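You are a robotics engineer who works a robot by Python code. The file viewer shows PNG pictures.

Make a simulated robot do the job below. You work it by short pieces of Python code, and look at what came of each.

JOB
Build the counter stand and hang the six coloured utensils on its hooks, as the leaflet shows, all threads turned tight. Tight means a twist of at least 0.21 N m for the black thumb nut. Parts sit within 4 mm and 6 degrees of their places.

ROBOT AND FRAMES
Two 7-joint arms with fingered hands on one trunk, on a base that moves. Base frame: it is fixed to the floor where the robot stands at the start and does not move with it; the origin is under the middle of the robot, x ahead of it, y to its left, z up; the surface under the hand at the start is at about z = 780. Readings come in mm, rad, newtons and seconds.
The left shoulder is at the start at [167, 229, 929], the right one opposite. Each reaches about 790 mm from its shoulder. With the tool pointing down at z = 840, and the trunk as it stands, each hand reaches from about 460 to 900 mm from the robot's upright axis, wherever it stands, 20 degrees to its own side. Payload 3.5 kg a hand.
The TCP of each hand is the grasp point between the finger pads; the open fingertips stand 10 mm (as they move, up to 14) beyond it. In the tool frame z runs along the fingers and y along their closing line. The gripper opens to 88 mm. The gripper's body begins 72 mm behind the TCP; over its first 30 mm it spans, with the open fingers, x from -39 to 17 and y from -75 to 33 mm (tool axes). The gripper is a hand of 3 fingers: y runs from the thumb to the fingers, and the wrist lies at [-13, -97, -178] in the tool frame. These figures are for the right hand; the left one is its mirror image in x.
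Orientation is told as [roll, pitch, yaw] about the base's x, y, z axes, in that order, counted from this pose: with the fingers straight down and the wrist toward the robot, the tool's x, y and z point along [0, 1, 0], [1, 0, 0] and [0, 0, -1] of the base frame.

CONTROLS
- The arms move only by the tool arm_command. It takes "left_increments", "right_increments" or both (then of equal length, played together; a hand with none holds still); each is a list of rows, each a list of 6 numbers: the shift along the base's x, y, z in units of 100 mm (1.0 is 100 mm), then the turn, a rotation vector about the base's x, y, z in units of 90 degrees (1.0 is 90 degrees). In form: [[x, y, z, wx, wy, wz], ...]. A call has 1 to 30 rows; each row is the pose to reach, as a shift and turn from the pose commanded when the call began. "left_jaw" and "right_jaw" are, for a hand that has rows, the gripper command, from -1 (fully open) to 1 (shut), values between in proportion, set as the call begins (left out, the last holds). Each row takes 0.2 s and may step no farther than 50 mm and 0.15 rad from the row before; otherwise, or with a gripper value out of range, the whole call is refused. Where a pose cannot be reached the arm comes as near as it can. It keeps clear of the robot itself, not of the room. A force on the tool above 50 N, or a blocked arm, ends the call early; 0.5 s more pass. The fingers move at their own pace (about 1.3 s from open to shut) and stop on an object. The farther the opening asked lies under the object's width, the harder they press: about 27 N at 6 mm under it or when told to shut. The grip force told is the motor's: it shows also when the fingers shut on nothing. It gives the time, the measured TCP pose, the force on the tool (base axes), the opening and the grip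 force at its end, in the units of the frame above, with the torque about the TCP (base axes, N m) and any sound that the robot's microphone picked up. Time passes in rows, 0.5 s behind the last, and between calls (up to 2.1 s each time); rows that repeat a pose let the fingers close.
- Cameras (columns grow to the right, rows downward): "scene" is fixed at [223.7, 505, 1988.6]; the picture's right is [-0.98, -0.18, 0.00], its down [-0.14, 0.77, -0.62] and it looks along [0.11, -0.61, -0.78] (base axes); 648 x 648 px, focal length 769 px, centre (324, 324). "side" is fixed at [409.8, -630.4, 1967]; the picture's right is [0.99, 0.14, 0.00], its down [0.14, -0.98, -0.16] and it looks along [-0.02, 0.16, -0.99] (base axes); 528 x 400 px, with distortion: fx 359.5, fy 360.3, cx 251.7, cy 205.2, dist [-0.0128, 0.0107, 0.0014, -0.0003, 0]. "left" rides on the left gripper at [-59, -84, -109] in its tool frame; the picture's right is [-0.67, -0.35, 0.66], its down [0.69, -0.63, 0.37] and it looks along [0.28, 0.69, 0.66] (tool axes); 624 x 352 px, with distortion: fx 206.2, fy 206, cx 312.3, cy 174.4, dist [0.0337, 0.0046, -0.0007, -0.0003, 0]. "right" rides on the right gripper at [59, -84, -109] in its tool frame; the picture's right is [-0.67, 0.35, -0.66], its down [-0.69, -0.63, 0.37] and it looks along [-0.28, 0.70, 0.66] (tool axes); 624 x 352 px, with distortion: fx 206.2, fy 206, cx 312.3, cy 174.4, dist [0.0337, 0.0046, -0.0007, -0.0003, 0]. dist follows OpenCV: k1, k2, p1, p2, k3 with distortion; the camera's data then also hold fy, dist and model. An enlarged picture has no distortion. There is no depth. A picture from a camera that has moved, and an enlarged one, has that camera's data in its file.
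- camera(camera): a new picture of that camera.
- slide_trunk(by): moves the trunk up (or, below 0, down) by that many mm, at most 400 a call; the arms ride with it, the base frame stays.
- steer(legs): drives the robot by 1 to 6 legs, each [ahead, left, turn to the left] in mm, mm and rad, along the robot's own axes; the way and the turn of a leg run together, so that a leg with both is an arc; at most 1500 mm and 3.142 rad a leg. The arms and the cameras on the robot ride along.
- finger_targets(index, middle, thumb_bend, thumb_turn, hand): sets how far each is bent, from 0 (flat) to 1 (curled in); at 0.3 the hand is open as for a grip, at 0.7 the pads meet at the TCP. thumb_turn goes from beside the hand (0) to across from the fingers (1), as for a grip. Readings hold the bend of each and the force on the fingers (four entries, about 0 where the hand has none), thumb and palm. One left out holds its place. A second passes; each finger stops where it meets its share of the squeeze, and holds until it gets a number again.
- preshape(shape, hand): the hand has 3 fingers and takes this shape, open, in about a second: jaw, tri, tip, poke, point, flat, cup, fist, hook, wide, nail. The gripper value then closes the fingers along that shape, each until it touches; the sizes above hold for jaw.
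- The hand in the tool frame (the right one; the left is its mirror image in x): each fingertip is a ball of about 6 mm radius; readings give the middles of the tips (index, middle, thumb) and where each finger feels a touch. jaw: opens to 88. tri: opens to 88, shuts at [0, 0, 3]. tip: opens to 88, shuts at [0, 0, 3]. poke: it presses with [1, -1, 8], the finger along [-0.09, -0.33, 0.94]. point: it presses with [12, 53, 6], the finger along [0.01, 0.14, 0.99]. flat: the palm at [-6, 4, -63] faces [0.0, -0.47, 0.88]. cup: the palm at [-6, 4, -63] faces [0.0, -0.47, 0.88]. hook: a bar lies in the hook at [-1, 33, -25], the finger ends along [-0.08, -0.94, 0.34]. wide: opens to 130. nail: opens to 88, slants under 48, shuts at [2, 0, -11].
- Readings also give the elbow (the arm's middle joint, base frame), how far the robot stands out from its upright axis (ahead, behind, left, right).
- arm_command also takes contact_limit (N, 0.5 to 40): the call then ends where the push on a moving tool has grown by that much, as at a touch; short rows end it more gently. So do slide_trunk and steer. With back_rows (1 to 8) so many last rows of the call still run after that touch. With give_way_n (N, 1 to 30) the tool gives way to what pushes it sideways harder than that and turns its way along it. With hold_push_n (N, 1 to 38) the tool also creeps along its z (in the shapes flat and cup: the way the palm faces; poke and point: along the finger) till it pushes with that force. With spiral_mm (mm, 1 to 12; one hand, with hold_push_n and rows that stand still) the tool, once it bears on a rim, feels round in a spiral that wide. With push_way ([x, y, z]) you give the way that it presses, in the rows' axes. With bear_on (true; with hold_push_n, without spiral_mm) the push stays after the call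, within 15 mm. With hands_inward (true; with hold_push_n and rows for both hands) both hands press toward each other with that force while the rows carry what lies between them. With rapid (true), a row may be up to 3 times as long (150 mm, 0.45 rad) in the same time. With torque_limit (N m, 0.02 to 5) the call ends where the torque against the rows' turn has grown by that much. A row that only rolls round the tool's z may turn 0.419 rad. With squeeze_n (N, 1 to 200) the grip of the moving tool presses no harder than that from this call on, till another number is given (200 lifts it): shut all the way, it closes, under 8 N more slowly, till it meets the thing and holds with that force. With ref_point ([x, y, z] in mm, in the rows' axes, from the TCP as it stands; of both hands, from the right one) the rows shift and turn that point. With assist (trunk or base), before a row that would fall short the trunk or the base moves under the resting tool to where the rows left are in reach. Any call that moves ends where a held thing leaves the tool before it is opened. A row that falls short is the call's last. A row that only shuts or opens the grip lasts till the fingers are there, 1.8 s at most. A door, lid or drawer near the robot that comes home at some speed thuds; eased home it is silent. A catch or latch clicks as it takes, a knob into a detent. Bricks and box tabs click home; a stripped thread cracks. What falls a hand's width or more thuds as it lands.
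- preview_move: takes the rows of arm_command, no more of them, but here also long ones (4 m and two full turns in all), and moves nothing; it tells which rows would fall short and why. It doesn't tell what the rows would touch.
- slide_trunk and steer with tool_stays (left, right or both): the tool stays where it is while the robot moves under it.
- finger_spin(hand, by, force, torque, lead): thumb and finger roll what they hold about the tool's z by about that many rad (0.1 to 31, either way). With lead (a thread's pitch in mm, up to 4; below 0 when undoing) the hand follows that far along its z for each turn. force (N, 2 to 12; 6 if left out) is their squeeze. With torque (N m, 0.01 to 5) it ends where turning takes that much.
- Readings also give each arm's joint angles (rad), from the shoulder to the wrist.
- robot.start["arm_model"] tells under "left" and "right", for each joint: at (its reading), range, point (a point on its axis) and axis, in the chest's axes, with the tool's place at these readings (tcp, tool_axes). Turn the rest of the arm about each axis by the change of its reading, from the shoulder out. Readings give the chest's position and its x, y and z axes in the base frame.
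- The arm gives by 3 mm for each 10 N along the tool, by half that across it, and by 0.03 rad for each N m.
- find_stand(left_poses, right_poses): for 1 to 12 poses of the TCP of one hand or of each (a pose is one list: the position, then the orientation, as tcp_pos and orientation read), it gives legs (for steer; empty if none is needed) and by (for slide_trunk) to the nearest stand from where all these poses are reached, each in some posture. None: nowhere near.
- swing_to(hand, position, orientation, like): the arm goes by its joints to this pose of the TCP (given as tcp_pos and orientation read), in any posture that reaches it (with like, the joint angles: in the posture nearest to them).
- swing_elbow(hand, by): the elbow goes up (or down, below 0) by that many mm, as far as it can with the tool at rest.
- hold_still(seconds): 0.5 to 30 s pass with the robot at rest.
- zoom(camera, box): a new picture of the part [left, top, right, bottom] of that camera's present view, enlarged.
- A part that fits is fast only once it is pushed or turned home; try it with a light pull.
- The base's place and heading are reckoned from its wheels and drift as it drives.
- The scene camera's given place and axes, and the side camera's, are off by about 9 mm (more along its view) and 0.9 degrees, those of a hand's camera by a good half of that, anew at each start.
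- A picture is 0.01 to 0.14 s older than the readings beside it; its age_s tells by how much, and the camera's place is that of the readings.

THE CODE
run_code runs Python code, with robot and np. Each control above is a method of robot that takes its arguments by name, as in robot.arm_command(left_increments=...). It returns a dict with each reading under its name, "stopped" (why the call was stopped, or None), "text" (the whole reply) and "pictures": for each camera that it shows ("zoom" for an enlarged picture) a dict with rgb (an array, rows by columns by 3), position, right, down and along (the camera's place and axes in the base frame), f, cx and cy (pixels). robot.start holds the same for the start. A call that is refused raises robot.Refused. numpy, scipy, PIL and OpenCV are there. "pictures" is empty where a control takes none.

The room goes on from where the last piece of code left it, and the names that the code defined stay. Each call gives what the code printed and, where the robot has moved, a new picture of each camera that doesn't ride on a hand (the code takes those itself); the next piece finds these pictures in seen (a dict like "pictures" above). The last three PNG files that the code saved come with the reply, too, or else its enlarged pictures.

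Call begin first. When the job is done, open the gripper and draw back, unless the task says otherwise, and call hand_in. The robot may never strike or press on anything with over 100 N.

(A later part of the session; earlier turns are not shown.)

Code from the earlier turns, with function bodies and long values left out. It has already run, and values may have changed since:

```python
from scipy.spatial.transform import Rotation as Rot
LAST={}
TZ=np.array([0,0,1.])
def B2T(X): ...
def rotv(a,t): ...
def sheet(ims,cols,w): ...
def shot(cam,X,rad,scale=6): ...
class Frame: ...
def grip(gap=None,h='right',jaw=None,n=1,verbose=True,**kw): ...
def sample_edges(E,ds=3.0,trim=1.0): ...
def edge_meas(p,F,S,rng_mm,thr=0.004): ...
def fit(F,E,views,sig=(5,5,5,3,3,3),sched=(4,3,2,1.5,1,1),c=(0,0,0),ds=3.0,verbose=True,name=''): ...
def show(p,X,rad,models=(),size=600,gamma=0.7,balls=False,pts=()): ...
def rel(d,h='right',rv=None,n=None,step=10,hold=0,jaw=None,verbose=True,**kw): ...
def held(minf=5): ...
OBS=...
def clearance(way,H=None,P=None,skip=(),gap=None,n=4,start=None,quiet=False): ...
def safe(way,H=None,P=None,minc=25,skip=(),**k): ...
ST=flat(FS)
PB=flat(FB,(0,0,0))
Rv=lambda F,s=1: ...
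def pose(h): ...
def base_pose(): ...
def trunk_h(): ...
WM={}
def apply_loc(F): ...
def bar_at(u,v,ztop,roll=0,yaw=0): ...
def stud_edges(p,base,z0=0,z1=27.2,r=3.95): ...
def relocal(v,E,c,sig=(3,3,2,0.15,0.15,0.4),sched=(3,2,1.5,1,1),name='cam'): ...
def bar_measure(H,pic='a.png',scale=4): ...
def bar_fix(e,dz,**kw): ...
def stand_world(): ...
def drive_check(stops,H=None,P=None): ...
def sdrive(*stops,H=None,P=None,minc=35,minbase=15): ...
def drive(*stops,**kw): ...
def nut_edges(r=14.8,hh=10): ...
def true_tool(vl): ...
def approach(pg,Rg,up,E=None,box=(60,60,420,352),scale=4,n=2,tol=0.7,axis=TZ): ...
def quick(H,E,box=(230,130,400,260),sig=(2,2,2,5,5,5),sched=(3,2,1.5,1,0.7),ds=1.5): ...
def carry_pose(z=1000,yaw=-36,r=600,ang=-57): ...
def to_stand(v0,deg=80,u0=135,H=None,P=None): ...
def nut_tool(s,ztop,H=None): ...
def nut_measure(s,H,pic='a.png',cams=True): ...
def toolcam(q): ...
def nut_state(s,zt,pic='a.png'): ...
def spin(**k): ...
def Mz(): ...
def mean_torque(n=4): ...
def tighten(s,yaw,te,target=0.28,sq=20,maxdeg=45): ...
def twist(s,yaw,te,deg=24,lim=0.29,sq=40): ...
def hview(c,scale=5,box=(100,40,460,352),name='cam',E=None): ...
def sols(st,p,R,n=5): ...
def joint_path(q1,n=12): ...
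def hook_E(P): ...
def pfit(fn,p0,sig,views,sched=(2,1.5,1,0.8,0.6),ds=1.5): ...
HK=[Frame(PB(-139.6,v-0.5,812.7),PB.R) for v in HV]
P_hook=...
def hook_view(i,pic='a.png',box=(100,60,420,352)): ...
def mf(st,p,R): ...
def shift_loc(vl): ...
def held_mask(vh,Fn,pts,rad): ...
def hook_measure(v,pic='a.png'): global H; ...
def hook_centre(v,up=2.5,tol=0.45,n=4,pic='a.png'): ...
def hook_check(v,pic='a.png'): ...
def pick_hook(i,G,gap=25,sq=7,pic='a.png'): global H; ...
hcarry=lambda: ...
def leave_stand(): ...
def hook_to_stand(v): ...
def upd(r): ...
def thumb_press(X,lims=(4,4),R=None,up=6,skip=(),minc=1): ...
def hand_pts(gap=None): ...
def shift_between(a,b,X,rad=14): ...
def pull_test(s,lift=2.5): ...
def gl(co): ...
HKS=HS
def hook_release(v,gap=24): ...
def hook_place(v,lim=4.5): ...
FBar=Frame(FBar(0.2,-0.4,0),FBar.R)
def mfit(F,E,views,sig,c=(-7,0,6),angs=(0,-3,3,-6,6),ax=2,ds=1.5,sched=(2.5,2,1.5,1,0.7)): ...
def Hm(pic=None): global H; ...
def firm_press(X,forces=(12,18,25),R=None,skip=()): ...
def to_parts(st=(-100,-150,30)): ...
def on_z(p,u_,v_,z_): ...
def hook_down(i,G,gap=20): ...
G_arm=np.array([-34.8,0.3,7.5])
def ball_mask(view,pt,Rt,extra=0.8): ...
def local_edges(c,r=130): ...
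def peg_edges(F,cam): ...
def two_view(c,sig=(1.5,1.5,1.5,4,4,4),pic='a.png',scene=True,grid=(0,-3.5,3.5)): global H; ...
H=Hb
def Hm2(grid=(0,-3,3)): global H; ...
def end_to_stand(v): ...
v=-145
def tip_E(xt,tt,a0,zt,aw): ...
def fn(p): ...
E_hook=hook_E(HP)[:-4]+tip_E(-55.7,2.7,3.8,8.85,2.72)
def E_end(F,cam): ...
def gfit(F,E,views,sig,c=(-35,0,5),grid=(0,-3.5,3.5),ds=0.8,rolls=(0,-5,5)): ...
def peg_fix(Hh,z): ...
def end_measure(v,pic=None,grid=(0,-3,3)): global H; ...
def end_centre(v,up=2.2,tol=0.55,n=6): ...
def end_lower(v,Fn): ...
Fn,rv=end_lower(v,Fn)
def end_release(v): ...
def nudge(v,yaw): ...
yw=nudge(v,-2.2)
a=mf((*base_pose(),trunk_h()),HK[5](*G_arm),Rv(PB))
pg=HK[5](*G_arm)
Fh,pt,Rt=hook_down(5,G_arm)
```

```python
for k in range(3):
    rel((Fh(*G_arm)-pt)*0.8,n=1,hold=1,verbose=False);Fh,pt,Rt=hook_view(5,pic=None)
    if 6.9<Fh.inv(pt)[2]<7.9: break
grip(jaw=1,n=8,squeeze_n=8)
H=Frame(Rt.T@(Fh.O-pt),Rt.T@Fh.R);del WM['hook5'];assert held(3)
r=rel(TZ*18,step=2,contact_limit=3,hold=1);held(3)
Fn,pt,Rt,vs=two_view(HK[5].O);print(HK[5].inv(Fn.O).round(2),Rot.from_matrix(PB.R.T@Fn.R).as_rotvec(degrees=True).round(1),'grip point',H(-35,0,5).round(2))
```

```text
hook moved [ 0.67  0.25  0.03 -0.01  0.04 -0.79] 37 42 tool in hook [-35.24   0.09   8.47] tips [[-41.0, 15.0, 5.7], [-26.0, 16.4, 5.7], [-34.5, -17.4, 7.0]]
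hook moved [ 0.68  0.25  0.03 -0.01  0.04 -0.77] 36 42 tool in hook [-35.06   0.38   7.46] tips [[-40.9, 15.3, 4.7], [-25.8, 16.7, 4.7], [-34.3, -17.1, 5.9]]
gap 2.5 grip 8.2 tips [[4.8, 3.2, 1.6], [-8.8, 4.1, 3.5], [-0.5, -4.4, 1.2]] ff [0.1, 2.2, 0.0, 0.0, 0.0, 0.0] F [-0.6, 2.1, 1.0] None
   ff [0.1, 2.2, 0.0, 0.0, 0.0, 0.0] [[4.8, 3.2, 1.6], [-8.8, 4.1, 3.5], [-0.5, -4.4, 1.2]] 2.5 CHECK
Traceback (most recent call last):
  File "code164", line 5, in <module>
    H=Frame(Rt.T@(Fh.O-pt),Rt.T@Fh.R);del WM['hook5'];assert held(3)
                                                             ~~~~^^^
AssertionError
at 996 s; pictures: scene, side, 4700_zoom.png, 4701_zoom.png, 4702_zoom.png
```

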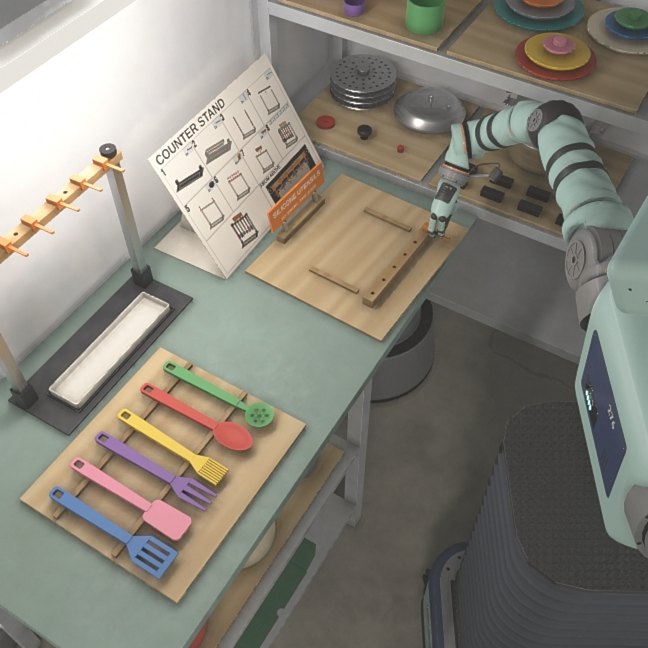

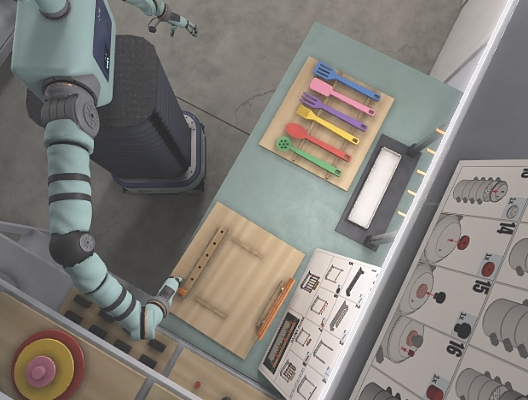

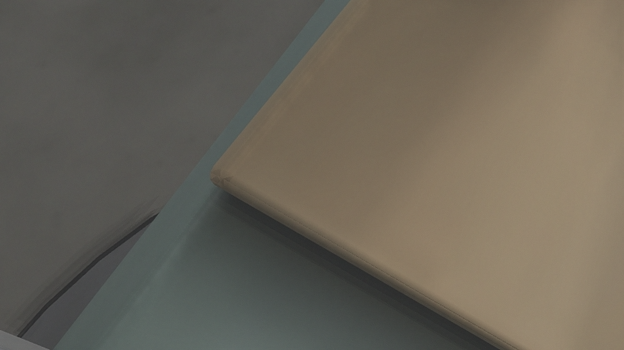

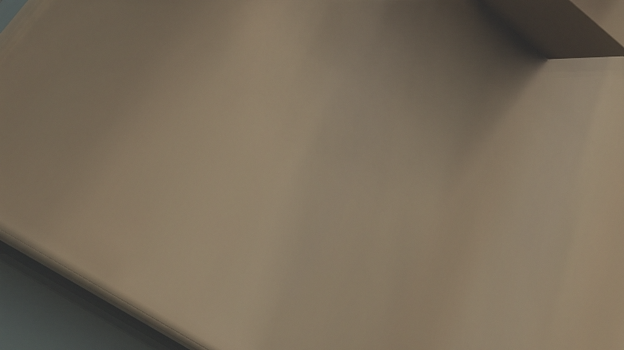

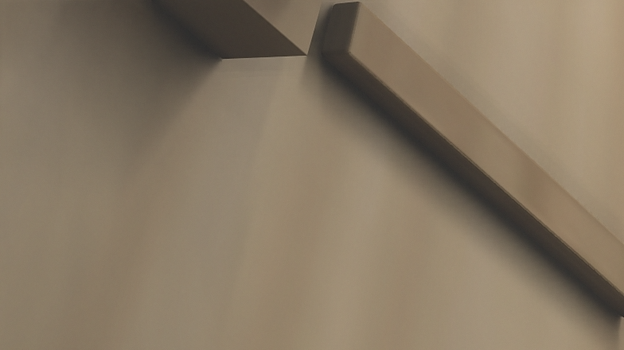

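```python
vl=hview(HK[5].O,5,(100,60,420,352));X=HK[5](-22,0,3)
sheet([show(vl,X,45,[(HK[5],E_hook)],size=800),show(shot('scene',X,55),X,45,[(HK[5],E_hook)],size=800)],2,800).save('a.png');print(HK[5].inv(true_tool(vl)[0]))
```

```text
cam fit x [-1.64 -1.55 -0.04  0.02  0.12 -0.35] sd [0.16 0.19 0.29 0.06 0.09 0.02] inliers 469 / 659 [659]
[-34.48   1.51   8.47]
at 996 s; pictures: a.png
```

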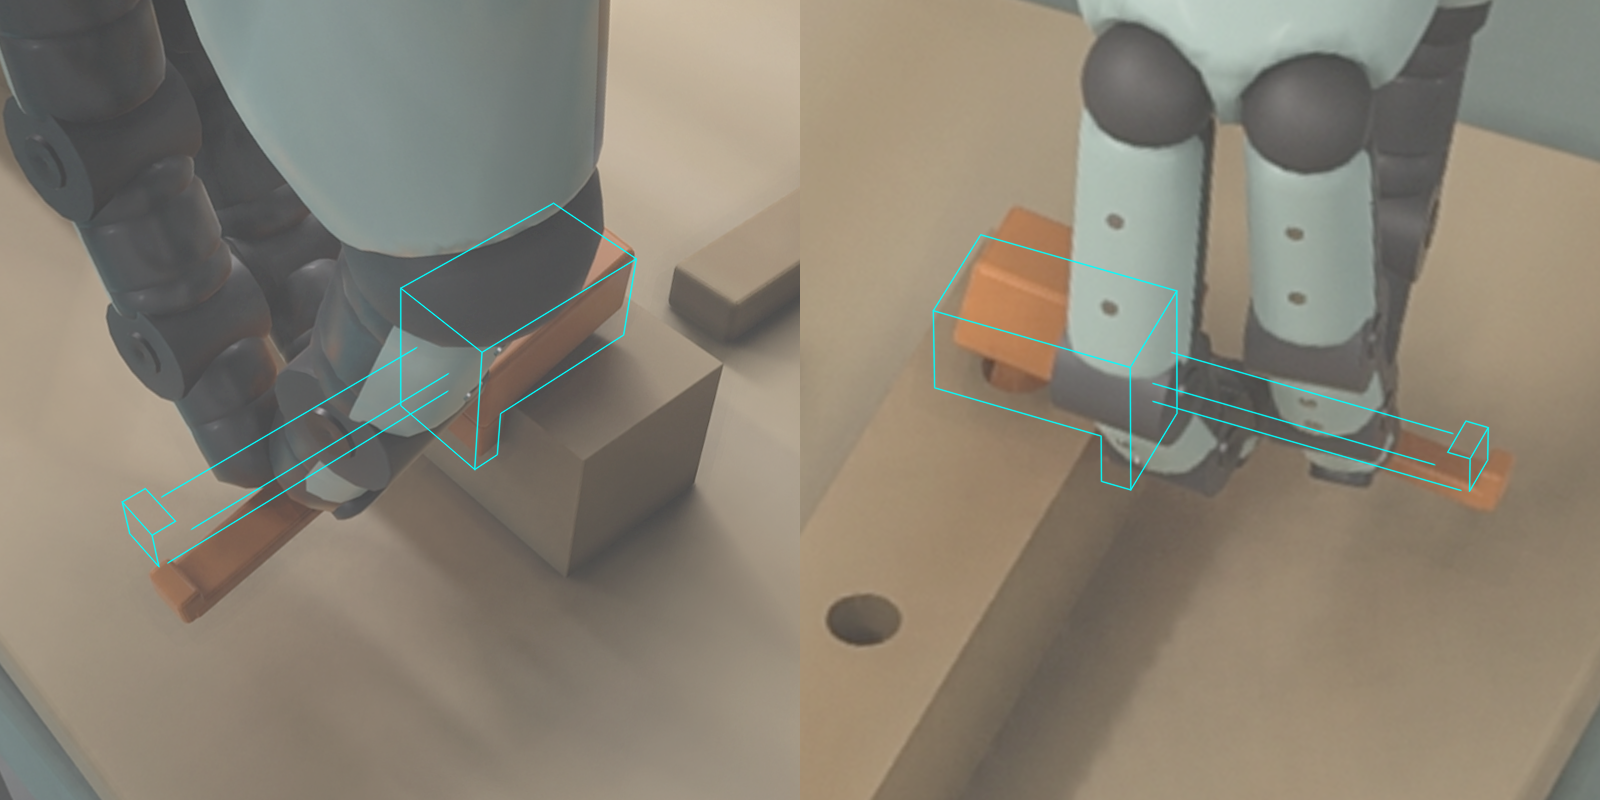

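```python
grip(22,n=5,squeeze_n=4)
rel(TZ*14,step=5,hold=2)
vl=hview(HK[5].O,5,(100,60,420,352));pt,Rt=true_tool(vl);ball_mask(vl,pt,Rt,0)
sv=ball_mask(shot('scene',HK[5].O,95),pt,Rt,3);held_mask(sv,HK[5],P_hook[::2],4);sv=relocal(sv,local_edges(HK[5].O),HK[5].O,sig=(2,2,2,.02,.02,.02),name=None);ball_mask(sv,pt,Rt,0)
Fh=mfit(HK[5],E_hook,[vl,sv],(1,1,1,2,2,4),c=(0,0,0));print(HK[5].inv(Fh.O).round(2),Rot.from_matrix(PB.R.T@Fh.R).as_rotvec(degrees=True).round(1),Fh.n,Fh.ntot)
X=HK[5](-22,0,3);sheet([show(vl,X,45,[(Fh,E_hook)],size=800),show(sv,X,45,[(Fh,E_hook)],size=800)],2,800).save('a.png')
```

```text
gap 22.2 grip 0.0 tips [[4.8, 17.1, 4.2], [-8.9, 17.2, 2.4], [-0.2, -18.4, 1.9]] ff [0.0, 0.0, 0.1, 0.0, 0.1, 0.0] F [0.3, 0.5, 0.5] None
stop:  T [ 427.8 -611.4  833.1] F(T) [-0.2  0.3  0.5] M [ 0.02 -0.02  0.  ] gap 22.2 q [ 0.28  1.75 -1.3   1.05 -0.37  1.41  0.39] elbT [ 244. -592. 1195.]
cam fit x [-1.3  -1.84  0.73  0.02  0.07 -0.26] sd [0.15 0.17 0.24 0.05 0.07 0.02] inliers 595 / 884 [884]
[-0.57 -0.1  -0.25] [ 0.  -0.2 -5.3] 136 155
at 999 s; pictures: scene, side, a.png
```

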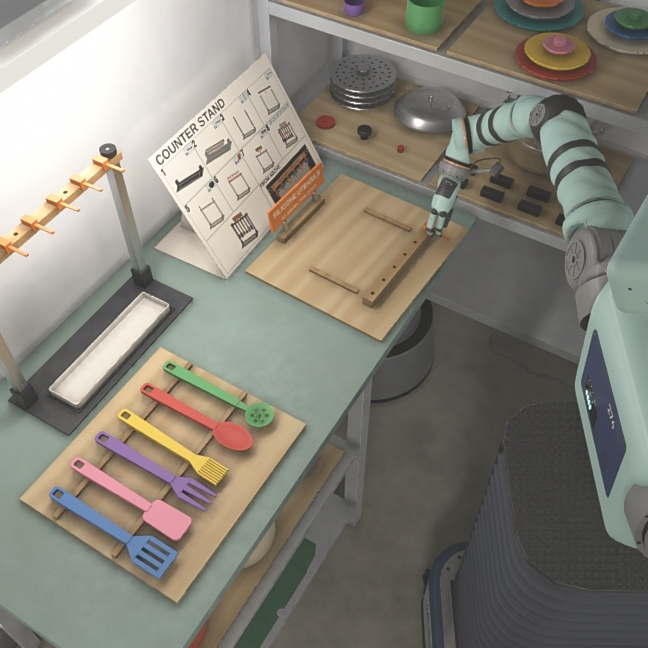

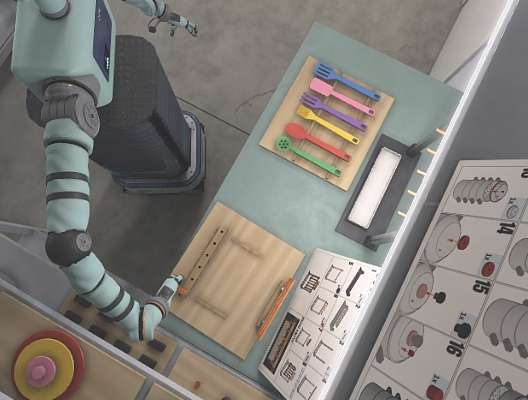

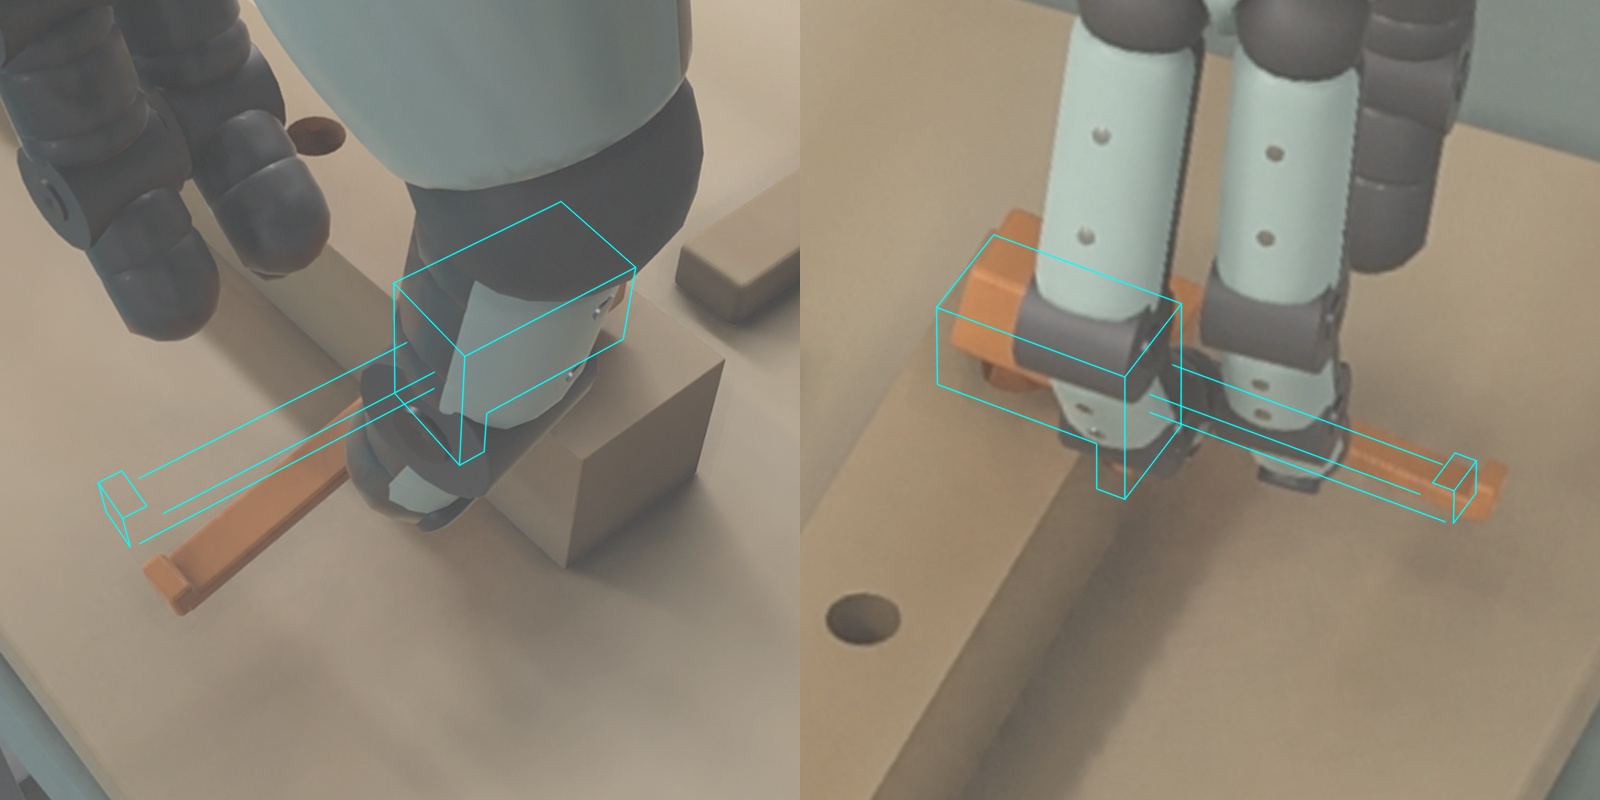

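```python
safe([(HK[5](-34,0,36),Rv(PB)),(HK[5](-7,36,38),Rv(PB))],minc=8,hold=1)
def cocked_view(F0,grid=True):
    vl=hview(HK[5].O,5,(100,60,420,352));pt,Rt=true_tool(vl);ball_mask(vl,pt,Rt,0)
    sv=ball_mask(shot('scene',HK[5].O,95),pt,Rt,3);held_mask(sv,HK[5],P_hook[::2],6);sv=relocal(sv,local_edges(HK[5].O),HK[5].O,sig=(2,2,2,.02,.02,.02),name=None);ball_mask(sv,pt,Rt,0)
    fs=[];S=sample_edges(E_hook,1.5)
    for rv_ in([(r_,p_,y_) for r_ in(0,8) for p_ in(-6,-12) for y_ in(0,5)] if grid else [(0,0,0)]):
        Rr=Rot.from_rotvec(F0.R@np.radians(rv_)).as_matrix();cw=F0(-12,0,0);f=fit(Frame(cw+Rr@(F0.O-cw),Rr@F0.R),E_hook,[vl,sv],sig=(3,3,3,8,8,8),sched=(4,3,2.5,2,1.5,1,0.7),ds=1.5,c=(-12,0,0),verbose=False)
        ms=[edge_meas(p,f,S,0.5) for p in(vl,sv)];f.score=sum(float((np.minimum(m[4]/0.04,1)*np.exp(-(m[3]/0.25)**2)).sum()) for m in ms if len(m[0]));fs.append(f)
    Fh=max(fs,key=lambda f:f.score);print(HK[5].inv(Fh.O).round(2),Rot.from_matrix(PB.R.T@Fh.R).as_rotvec(degrees=True).round(1),Fh.n,Fh.ntot,[round(f.score) for f in fs])
    X=HK[5](-22,0,3);sheet([show(vl,X,45,[(Fh,E_hook)],size=800),show(sv,X,45,[(Fh,E_hook)],size=800)],2,800).save('a.png');return Fh
Fh=cocked_view(HK[5])
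```

```text
clearance [('hooks', (0.4, 'hand1', np.float64(0.0))), ('rail', (15.8, 'hand1', np.float64(0.0))), ('board', (25.4, 'hand1', np.float64(0.0))), ('rack', (29.4, 'hand15', np.float64(1.0)))]
Traceback (most recent call last):
  File "code167", line 1, in <module>
    safe([(HK[5](-34,0,36),Rv(PB)),(HK[5](-7,36,38),Rv(PB))],minc=8,hold=1)
    ~~~~^^^^^^^^^^^^^^^^^^^^^^^^^^^^^^^^^^^^^^^^^^^^^^^^^^^^^^^^^^^^^^^^^^^
  File "code60", line 4, in safe
    if c<minc: clearance(way,H,P,skip=skip);raise Short('clearance %.1f'%c)
                                            ^^^^^^^^^^^^^^^^^^^^^^^^^^^^^^^
Short: clearance 0.4
at 999 s; pictures: none, as the robot has not moved
```

```python
rel(TZ*14,step=7,verbose=False)
safe([(HK[5](-7,36,38),Rv(PB))],minc=8,hold=1)
def cocked_view(F0,grid=True):
    vl=hview(HK[5].O,5,(100,60,420,352));pt,Rt=true_tool(vl);ball_mask(vl,pt,Rt,0)
    sv=ball_mask(shot('scene',HK[5].O,95),pt,Rt,3);held_mask(sv,HK[5],P_hook[::2],6);sv=relocal(sv,local_edges(HK[5].O),HK[5].O,sig=(2,2,2,.02,.02,.02),name=None);ball_mask(sv,pt,Rt,0)
    fs=[];S=sample_edges(E_hook,1.5)
    for rv_ in([(r_,p_,y_) for r_ in(0,8) for p_ in(-6,-12) for y_ in(0,5)] if grid else [(0,0,0),(0,0,4),(0,0,-4)]):
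        Rr=Rot.from_rotvec(F0.R@np.radians(rv_)).as_matrix();cw=F0(-12,0,0);f=fit(Frame(cw+Rr@(F0.O-cw),Rr@F0.R),E_hook,[vl,sv],sig=(3,3,3,8,8,8),sched=(4,3,2.5,2,1.5,1,0.7),ds=1.5,c=(-12,0,0),verbose=False)
        ms=[edge_meas(p,f,S,0.5) for p in(vl,sv)];f.score=sum(float((np.minimum(m[4]/0.04,1)*np.exp(-(m[3]/0.25)**2)).sum()) for m in ms if len(m[0]));fs.append(f)
    Fh=max(fs,key=lambda f:f.score);print(HK[5].inv(Fh.O).round(2),Rot.from_matrix(PB.R.T@Fh.R).as_rotvec(degrees=True).round(1),Fh.n,Fh.ntot,[round(f.score) for f in fs])
    X=HK[5](-22,0,3);sheet([show(vl,X,45,[(Fh,E_hook)],size=800),show(sv,X,45,[(Fh,E_hook)],size=800)],2,800).save('a.png');return Fh
Fh=cocked_view(HK[5])
```

```text
stop:  T [ 455.1 -576.7  850. ] F(T) [-0.2 -0.3 -0.6] M [-0.01 -0.   -0.05] gap 22.2 q [ 0.37  1.77 -1.25  1.12 -0.45  1.35  0.54] elbT [ 252. -591. 1203.]
cam fit x [ 0.54 -2.15  1.53 -0.05 -0.04 -0.04] sd [0.12 0.17 0.19 0.03 0.04 0.01] inliers 1128 / 1594 [1594]
[-1.57  0.32  4.55] [  9.7 -11.1   2. ] 292 323 [253, 268, 223, 245, 234, 236, 221, 233]
at 1001 s; pictures: scene, side, a.png
```

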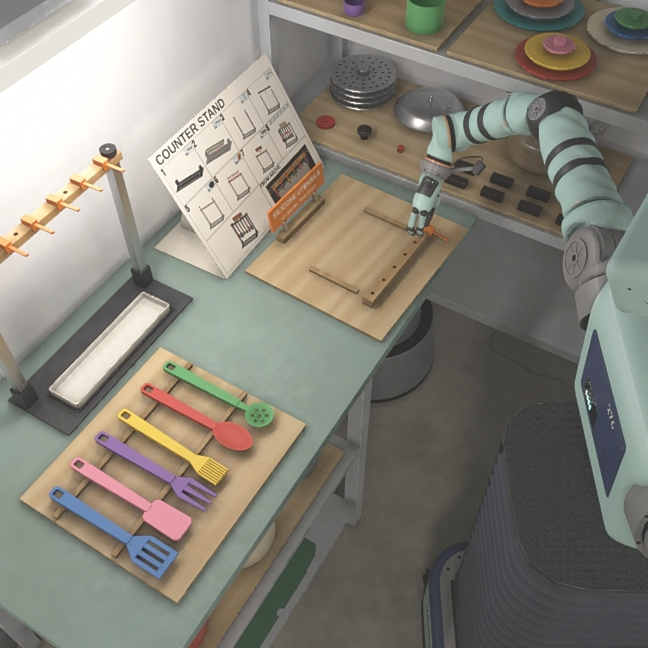

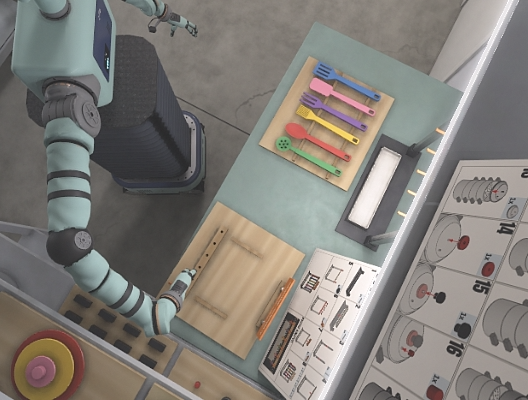

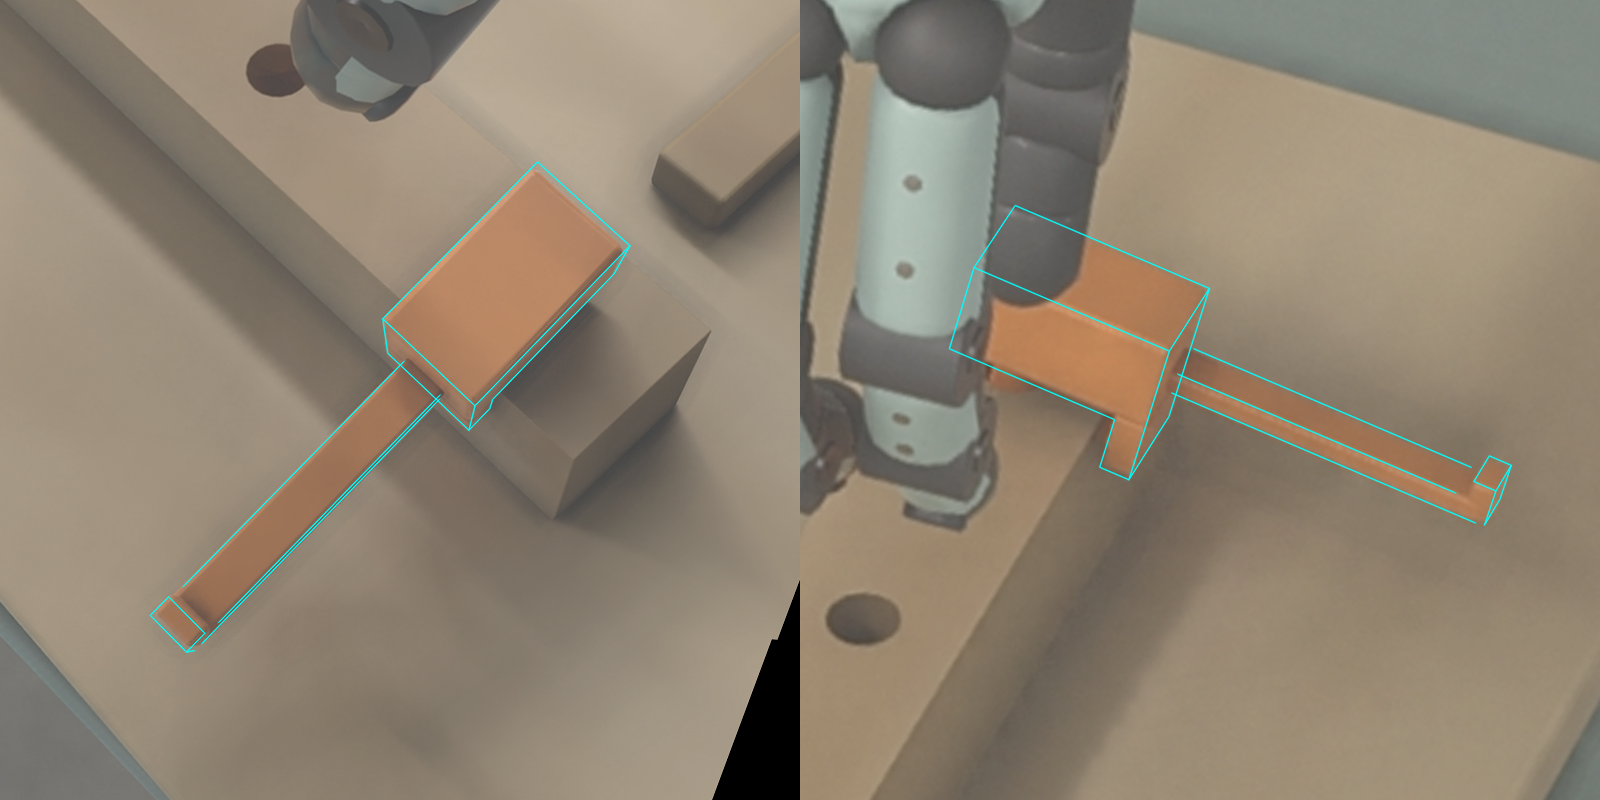

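```python
X=Fh(4.5,2.5,12.3);Rg=Rv(PB);t=np.array(LAST['right_fingertips'][2]);pg=X+TZ*6.5-Rg@t
safe([(pg+TZ*10,Rg)],minc=5,verbose=False)
d,vl=approach(pg,Rg,5,n=2,tol=0.7)
r=rel(-TZ*12.5+PB.u*1.5,step=1,contact_limit=2.5)
rel(TZ*18,step=6,verbose=False)
safe([(HK[5](-7,36,38),Rv(PB))],minc=8,hold=1)
Fh=cocked_view(HK[5],grid=False)
```

```text
goto err T [ 1.3 -0.9  0.6] rot [-0.31  0.14  0.04] F [-0.3, 0.2, 0.6] q [ 0.39  1.7  -1.25  0.97 -0.52  1.45  0.5 ] None
  approach err T [-0.7   0.92  0.57] rot [-0.32 -0.08  0.12] 1144 1347 [0.12 0.2  0.18]
  approach err T [ 0.14 -0.32 -0.9 ] rot [-0.32 -0.04  0.13] 1107 1283 [0.12 0.2  0.18]
stop: stopped in row 13 (right hand): the force on the tool changed by as mu T [ 465.3 -596.5  832.9] F(T) [-0.9 -0.1  1.7] M [-0.06 -0.    0.01] gap 19.8 q [ 0.39  1.66 -1.25  0.92 -0.53  1.46  0.49] elbT [ 261. -581. 1167.]
stop:  T [ 456.4 -579.3  851.2] F(T) [-0.1  0.2  0.2] M [0.02 0.05 0.01] gap 22.6 q [ 0.37  1.76 -1.24  1.1  -0.47  1.37  0.55] elbT [ 253. -588. 1201.]
cam fit x [ 0.9  -1.52  1.93 -0.04 -0.04 -0.01] sd [0.12 0.18 0.19 0.03 0.04 0.01] inliers 1095 / 1581 [1581]
[-0.45  1.21  1.26] [-1.1  0.1  3.1] 319 355 [261, 258, 262]
at 1008 s; pictures: scene, side, a.png
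```

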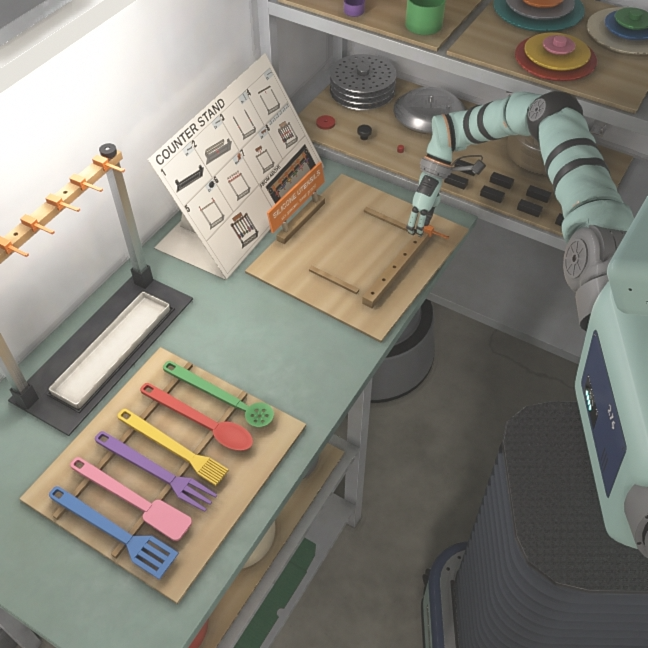

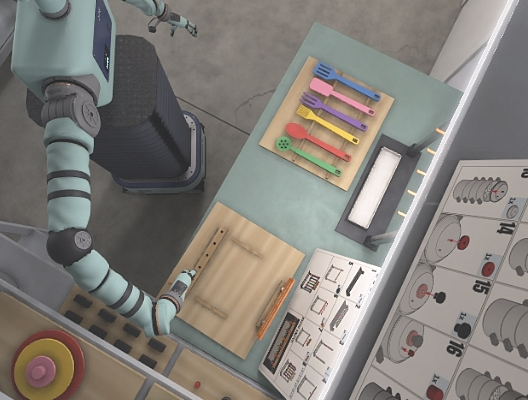

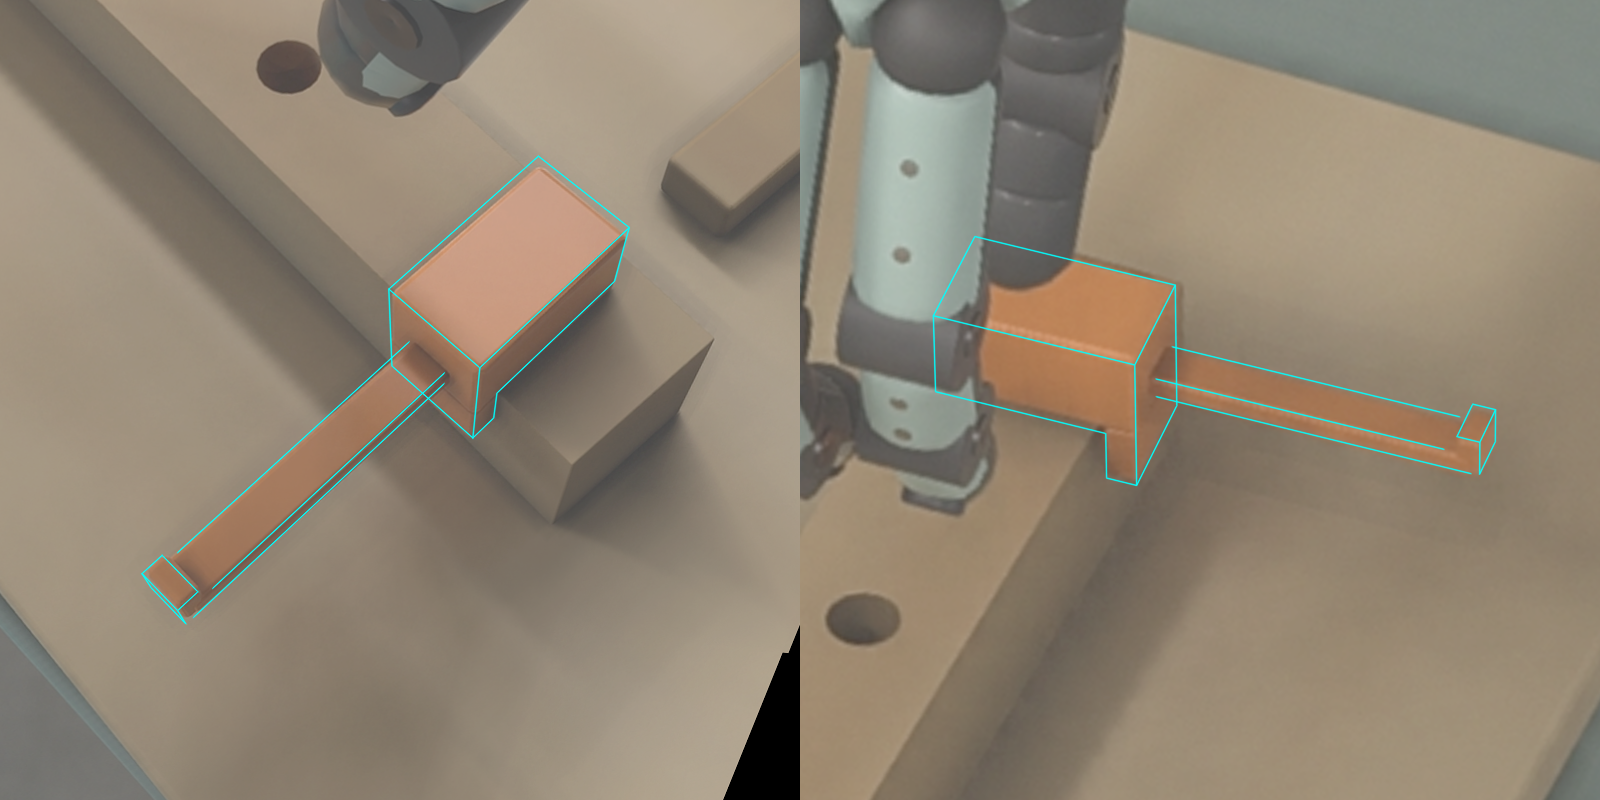

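```python
yw=Rot.from_matrix(PB.R.T@Fh.R).as_rotvec(degrees=True)[2]
HK[5]=Frame(HK[5].O,rotv(TZ,np.radians(yw))@PB.R)
G_arm=np.array([-34.8,0.0,6.8]);pg=HK[5](*G_arm);Rg=rotv(HK[5].u,np.radians(2.5))@Rv(HK[5])
grip(16,n=2,verbose=False)
safe([(pg+TZ*30,Rg)],minc=8,verbose=False)
d,vl=approach(pg,Rg,18,tol=0.6);shift_loc(vl)
r=rel(d-TZ*18,step=3,contact_limit=2,hold=1);assert not r['stopped']
for k in range(5):
    Fh,pt,Rt=hook_view(5,pic='b.png');d=Fh(*G_arm)-pt;print('      reading z',HK[5].inv(pose('right')[0]).round(1))
    if np.abs(d).max()<0.5 or k==4: break
    rel(d*0.8,n=1,hold=1,verbose=False)
grip(jaw=1,n=8,squeeze_n=5)
H=Frame(Rt.T@(Fh.O-pt),Rt.T@Fh.R)
Fn,pt,Rt,vs=two_view(HK[5].O,grid=(0,-3.5,3.5));print(HK[5].inv(Fn.O).round(2),Rot.from_matrix(PB.R.T@Fn.R).as_rotvec(degrees=True).round(1),'grip point',H(-35,0,5).round(2))
```

```text
goto err T [-0.6  0.1  0.6] rot [-0.13  0.42 -0.03] F [-1.2, -0.3, 0.5] q [ 0.27  1.72 -1.27  0.98 -0.44  1.53  0.31] None
  approach err T [-0.93  0.49  0.06] rot [-0.23  0.44 -0.11] 837 1170 [0.14 0.18 0.24]
  approach err T [-0.3   0.05 -0.01] rot [-0.23  0.38  0.07] 895 1164 [0.12 0.18 0.22]
   base shifted [0.3 0.8 0. ]
stop:  T [ 424.7 -613.9  818.7] F(T) [0.1 0.3 0.3] M [ 0.   -0.01 -0.04] gap 15.7 q [ 0.27  1.66 -1.27  0.93 -0.44  1.53  0.3 ] elbT [ 248. -589. 1167.]
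hook moved [ 0.6   0.36  0.04 -0.01  0.04 -1.19] 38 39 tool in hook [-36.18   0.44   6.54] tips [[-41.4, 14.8, 5.0], [-27.2, 14.7, 3.5], [-35.6, -14.0, 3.1]]
      reading z [-36.9   0.3   7.3]
hook moved [ 0.7   0.38  0.05 -0.01  0.05 -1.25] 40 42 tool in hook [-34.51   0.27   6.56] tips [[-39.8, 14.6, 5.1], [-25.6, 14.5, 3.5], [-34.0, -14.2, 3.2]]
      reading z [-32.9   0.1   7.1]
gap 0.0 grip 4.8 tips [[5.7, 5.2, 5.2], [-10.2, 6.9, 4.2], [0.6, -7.7, 2.8]] ff [2.9, 2.9, 0.1, 0.0, 5.4, 0.0] F [0.2, -0.5, -0.1] None
   in hand [-34.24  -0.67   6.22] turned [ 1.4 -1.6  2.5] 310 347 sd [0.11 0.12 0.15 0.86 0.29 0.25] scene [-0.   0.6  0.6]
[0.07 1.32 0.57] [ 1.4 -1.4  4.5] grip point [ 0.9  -1.3   2.31]
at 1016 s; pictures: scene, side, b.png, a.png
```

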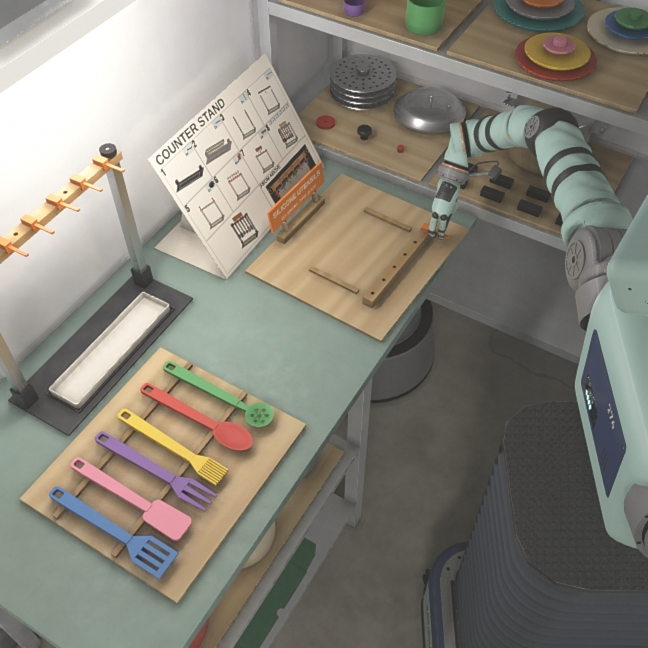

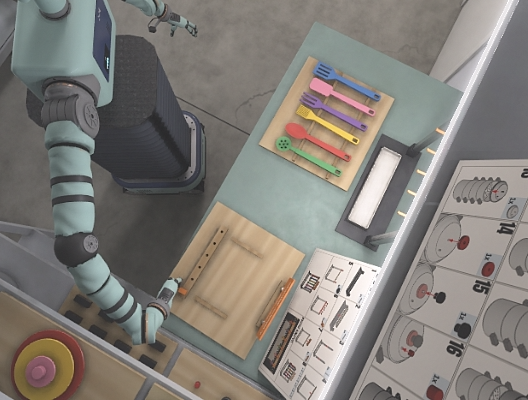

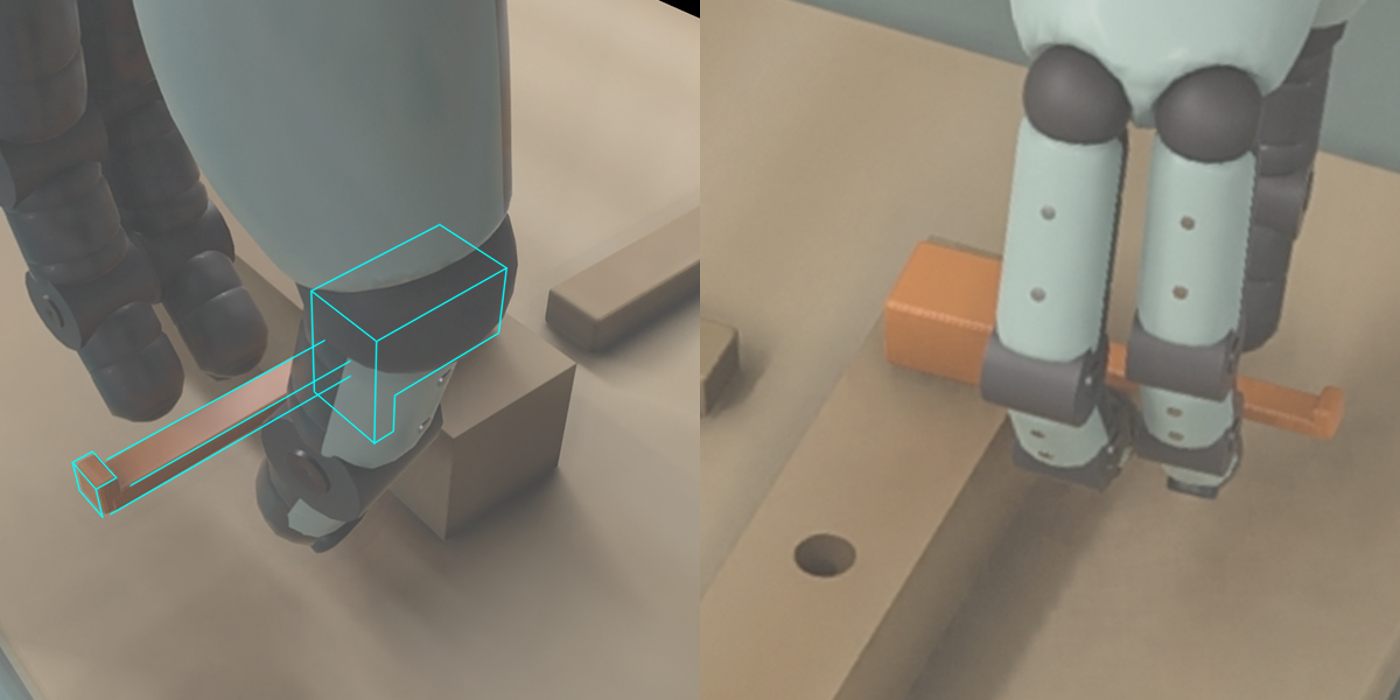

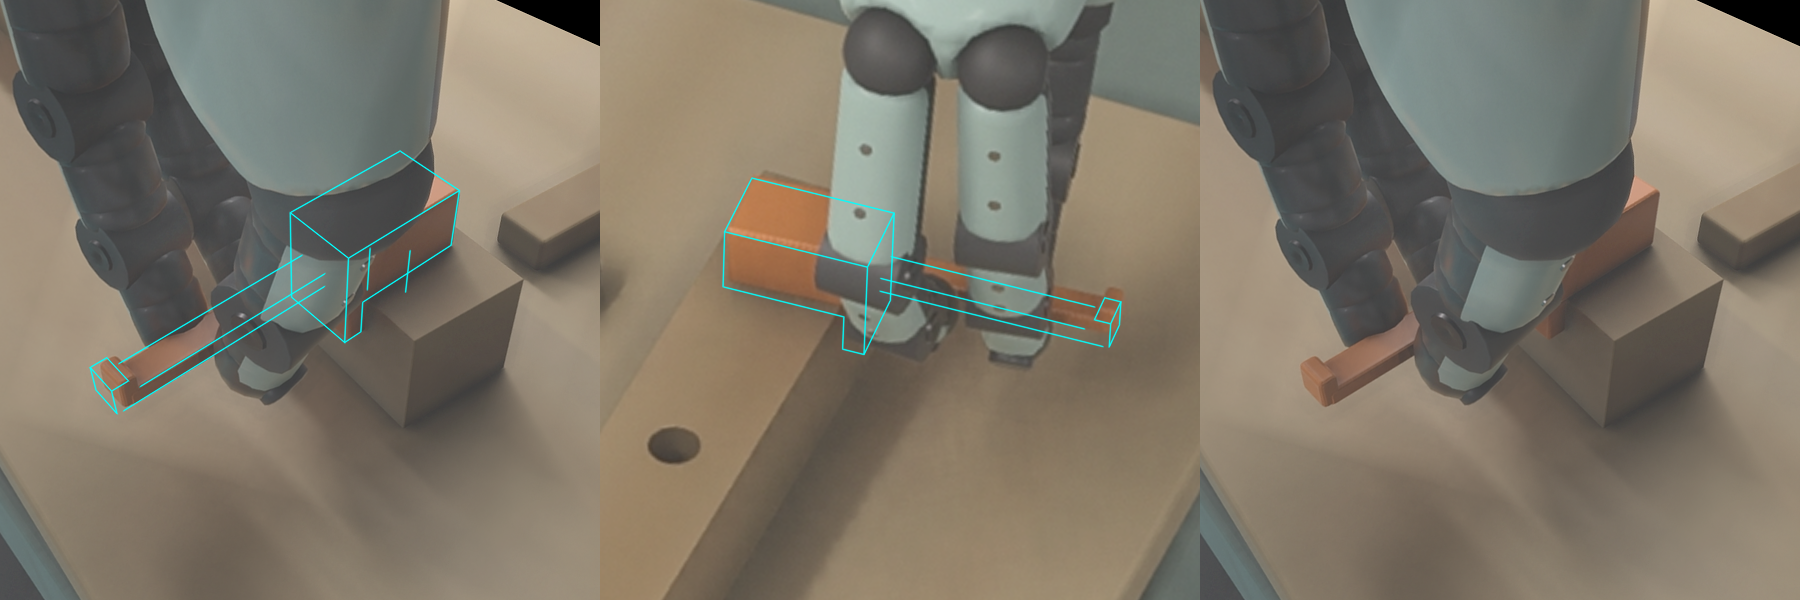

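```python
r=rel(TZ*17,step=2,contact_limit=3,hold=1);held(3)
Fn,pt,Rt,vs=two_view(HK[5].O,pic='b.png');print(HK[5].inv(Fn.O).round(2),Rot.from_matrix(PB.R.T@Fn.R).as_rotvec(degrees=True).round(1),'grip point',H(-35,0,5).round(2))
upd(robot.hold_still(seconds=4));held(3)
Fn,pt,Rt,vs=two_view(HK[5].O);print(HK[5].inv(Fn.O).round(2),Rot.from_matrix(PB.R.T@Fn.R).as_rotvec(degrees=True).round(1),'grip point',H(-35,0,5).round(2))
```

```text
stop: stopped in row 5 (right hand): the force on the tool changed by as muc T [ 428.1 -614.8  823.2] F(T) [ 0.6  0.7 -1.5] M [-0.02  0.03  0.  ] gap 0.0 q [ 0.27  1.67 -1.26  0.93 -0.45  1.54  0.3 ] elbT [ 246. -591. 1168.]
   ff [2.9, 2.6, 0.0, 0.0, 5.1, 0.0] [[5.7, 5.2, 5.2], [-10.2, 6.9, 4.2], [0.6, -7.7, 2.8]] 0.0 CHECK
   in hand [-34.15  -0.93   8.66] turned [0.7 5.2 0.7] 320 356 sd [0.11 0.11 0.13 0.76 0.28 0.24] scene [-0.3  0.5  0.6]
[ 0.33 -0.18  1.71] [2.  3.8 5.2] grip point [ 0.48 -2.    1.58]
   ff [3.5, 2.9, 0.0, 0.0, 6.1, 0.1] [[5.0, 5.7, 4.1], [-8.9, 7.2, 3.9], [0.6, -7.7, 2.8]] 0.0 OK
   in hand [-34.1   -1.14   8.35] turned [-0.4 -0.1 -0.2] 316 357 sd [0.11 0.11 0.13 0.77 0.27 0.24] scene [-0.3  0.5  0.6]
[ 0.23 -0.38  1.96] [1.6 3.7 5.1] grip point [ 0.54 -2.06  1.33]
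at 1021 s; pictures: scene, side, b.png, a.png
```

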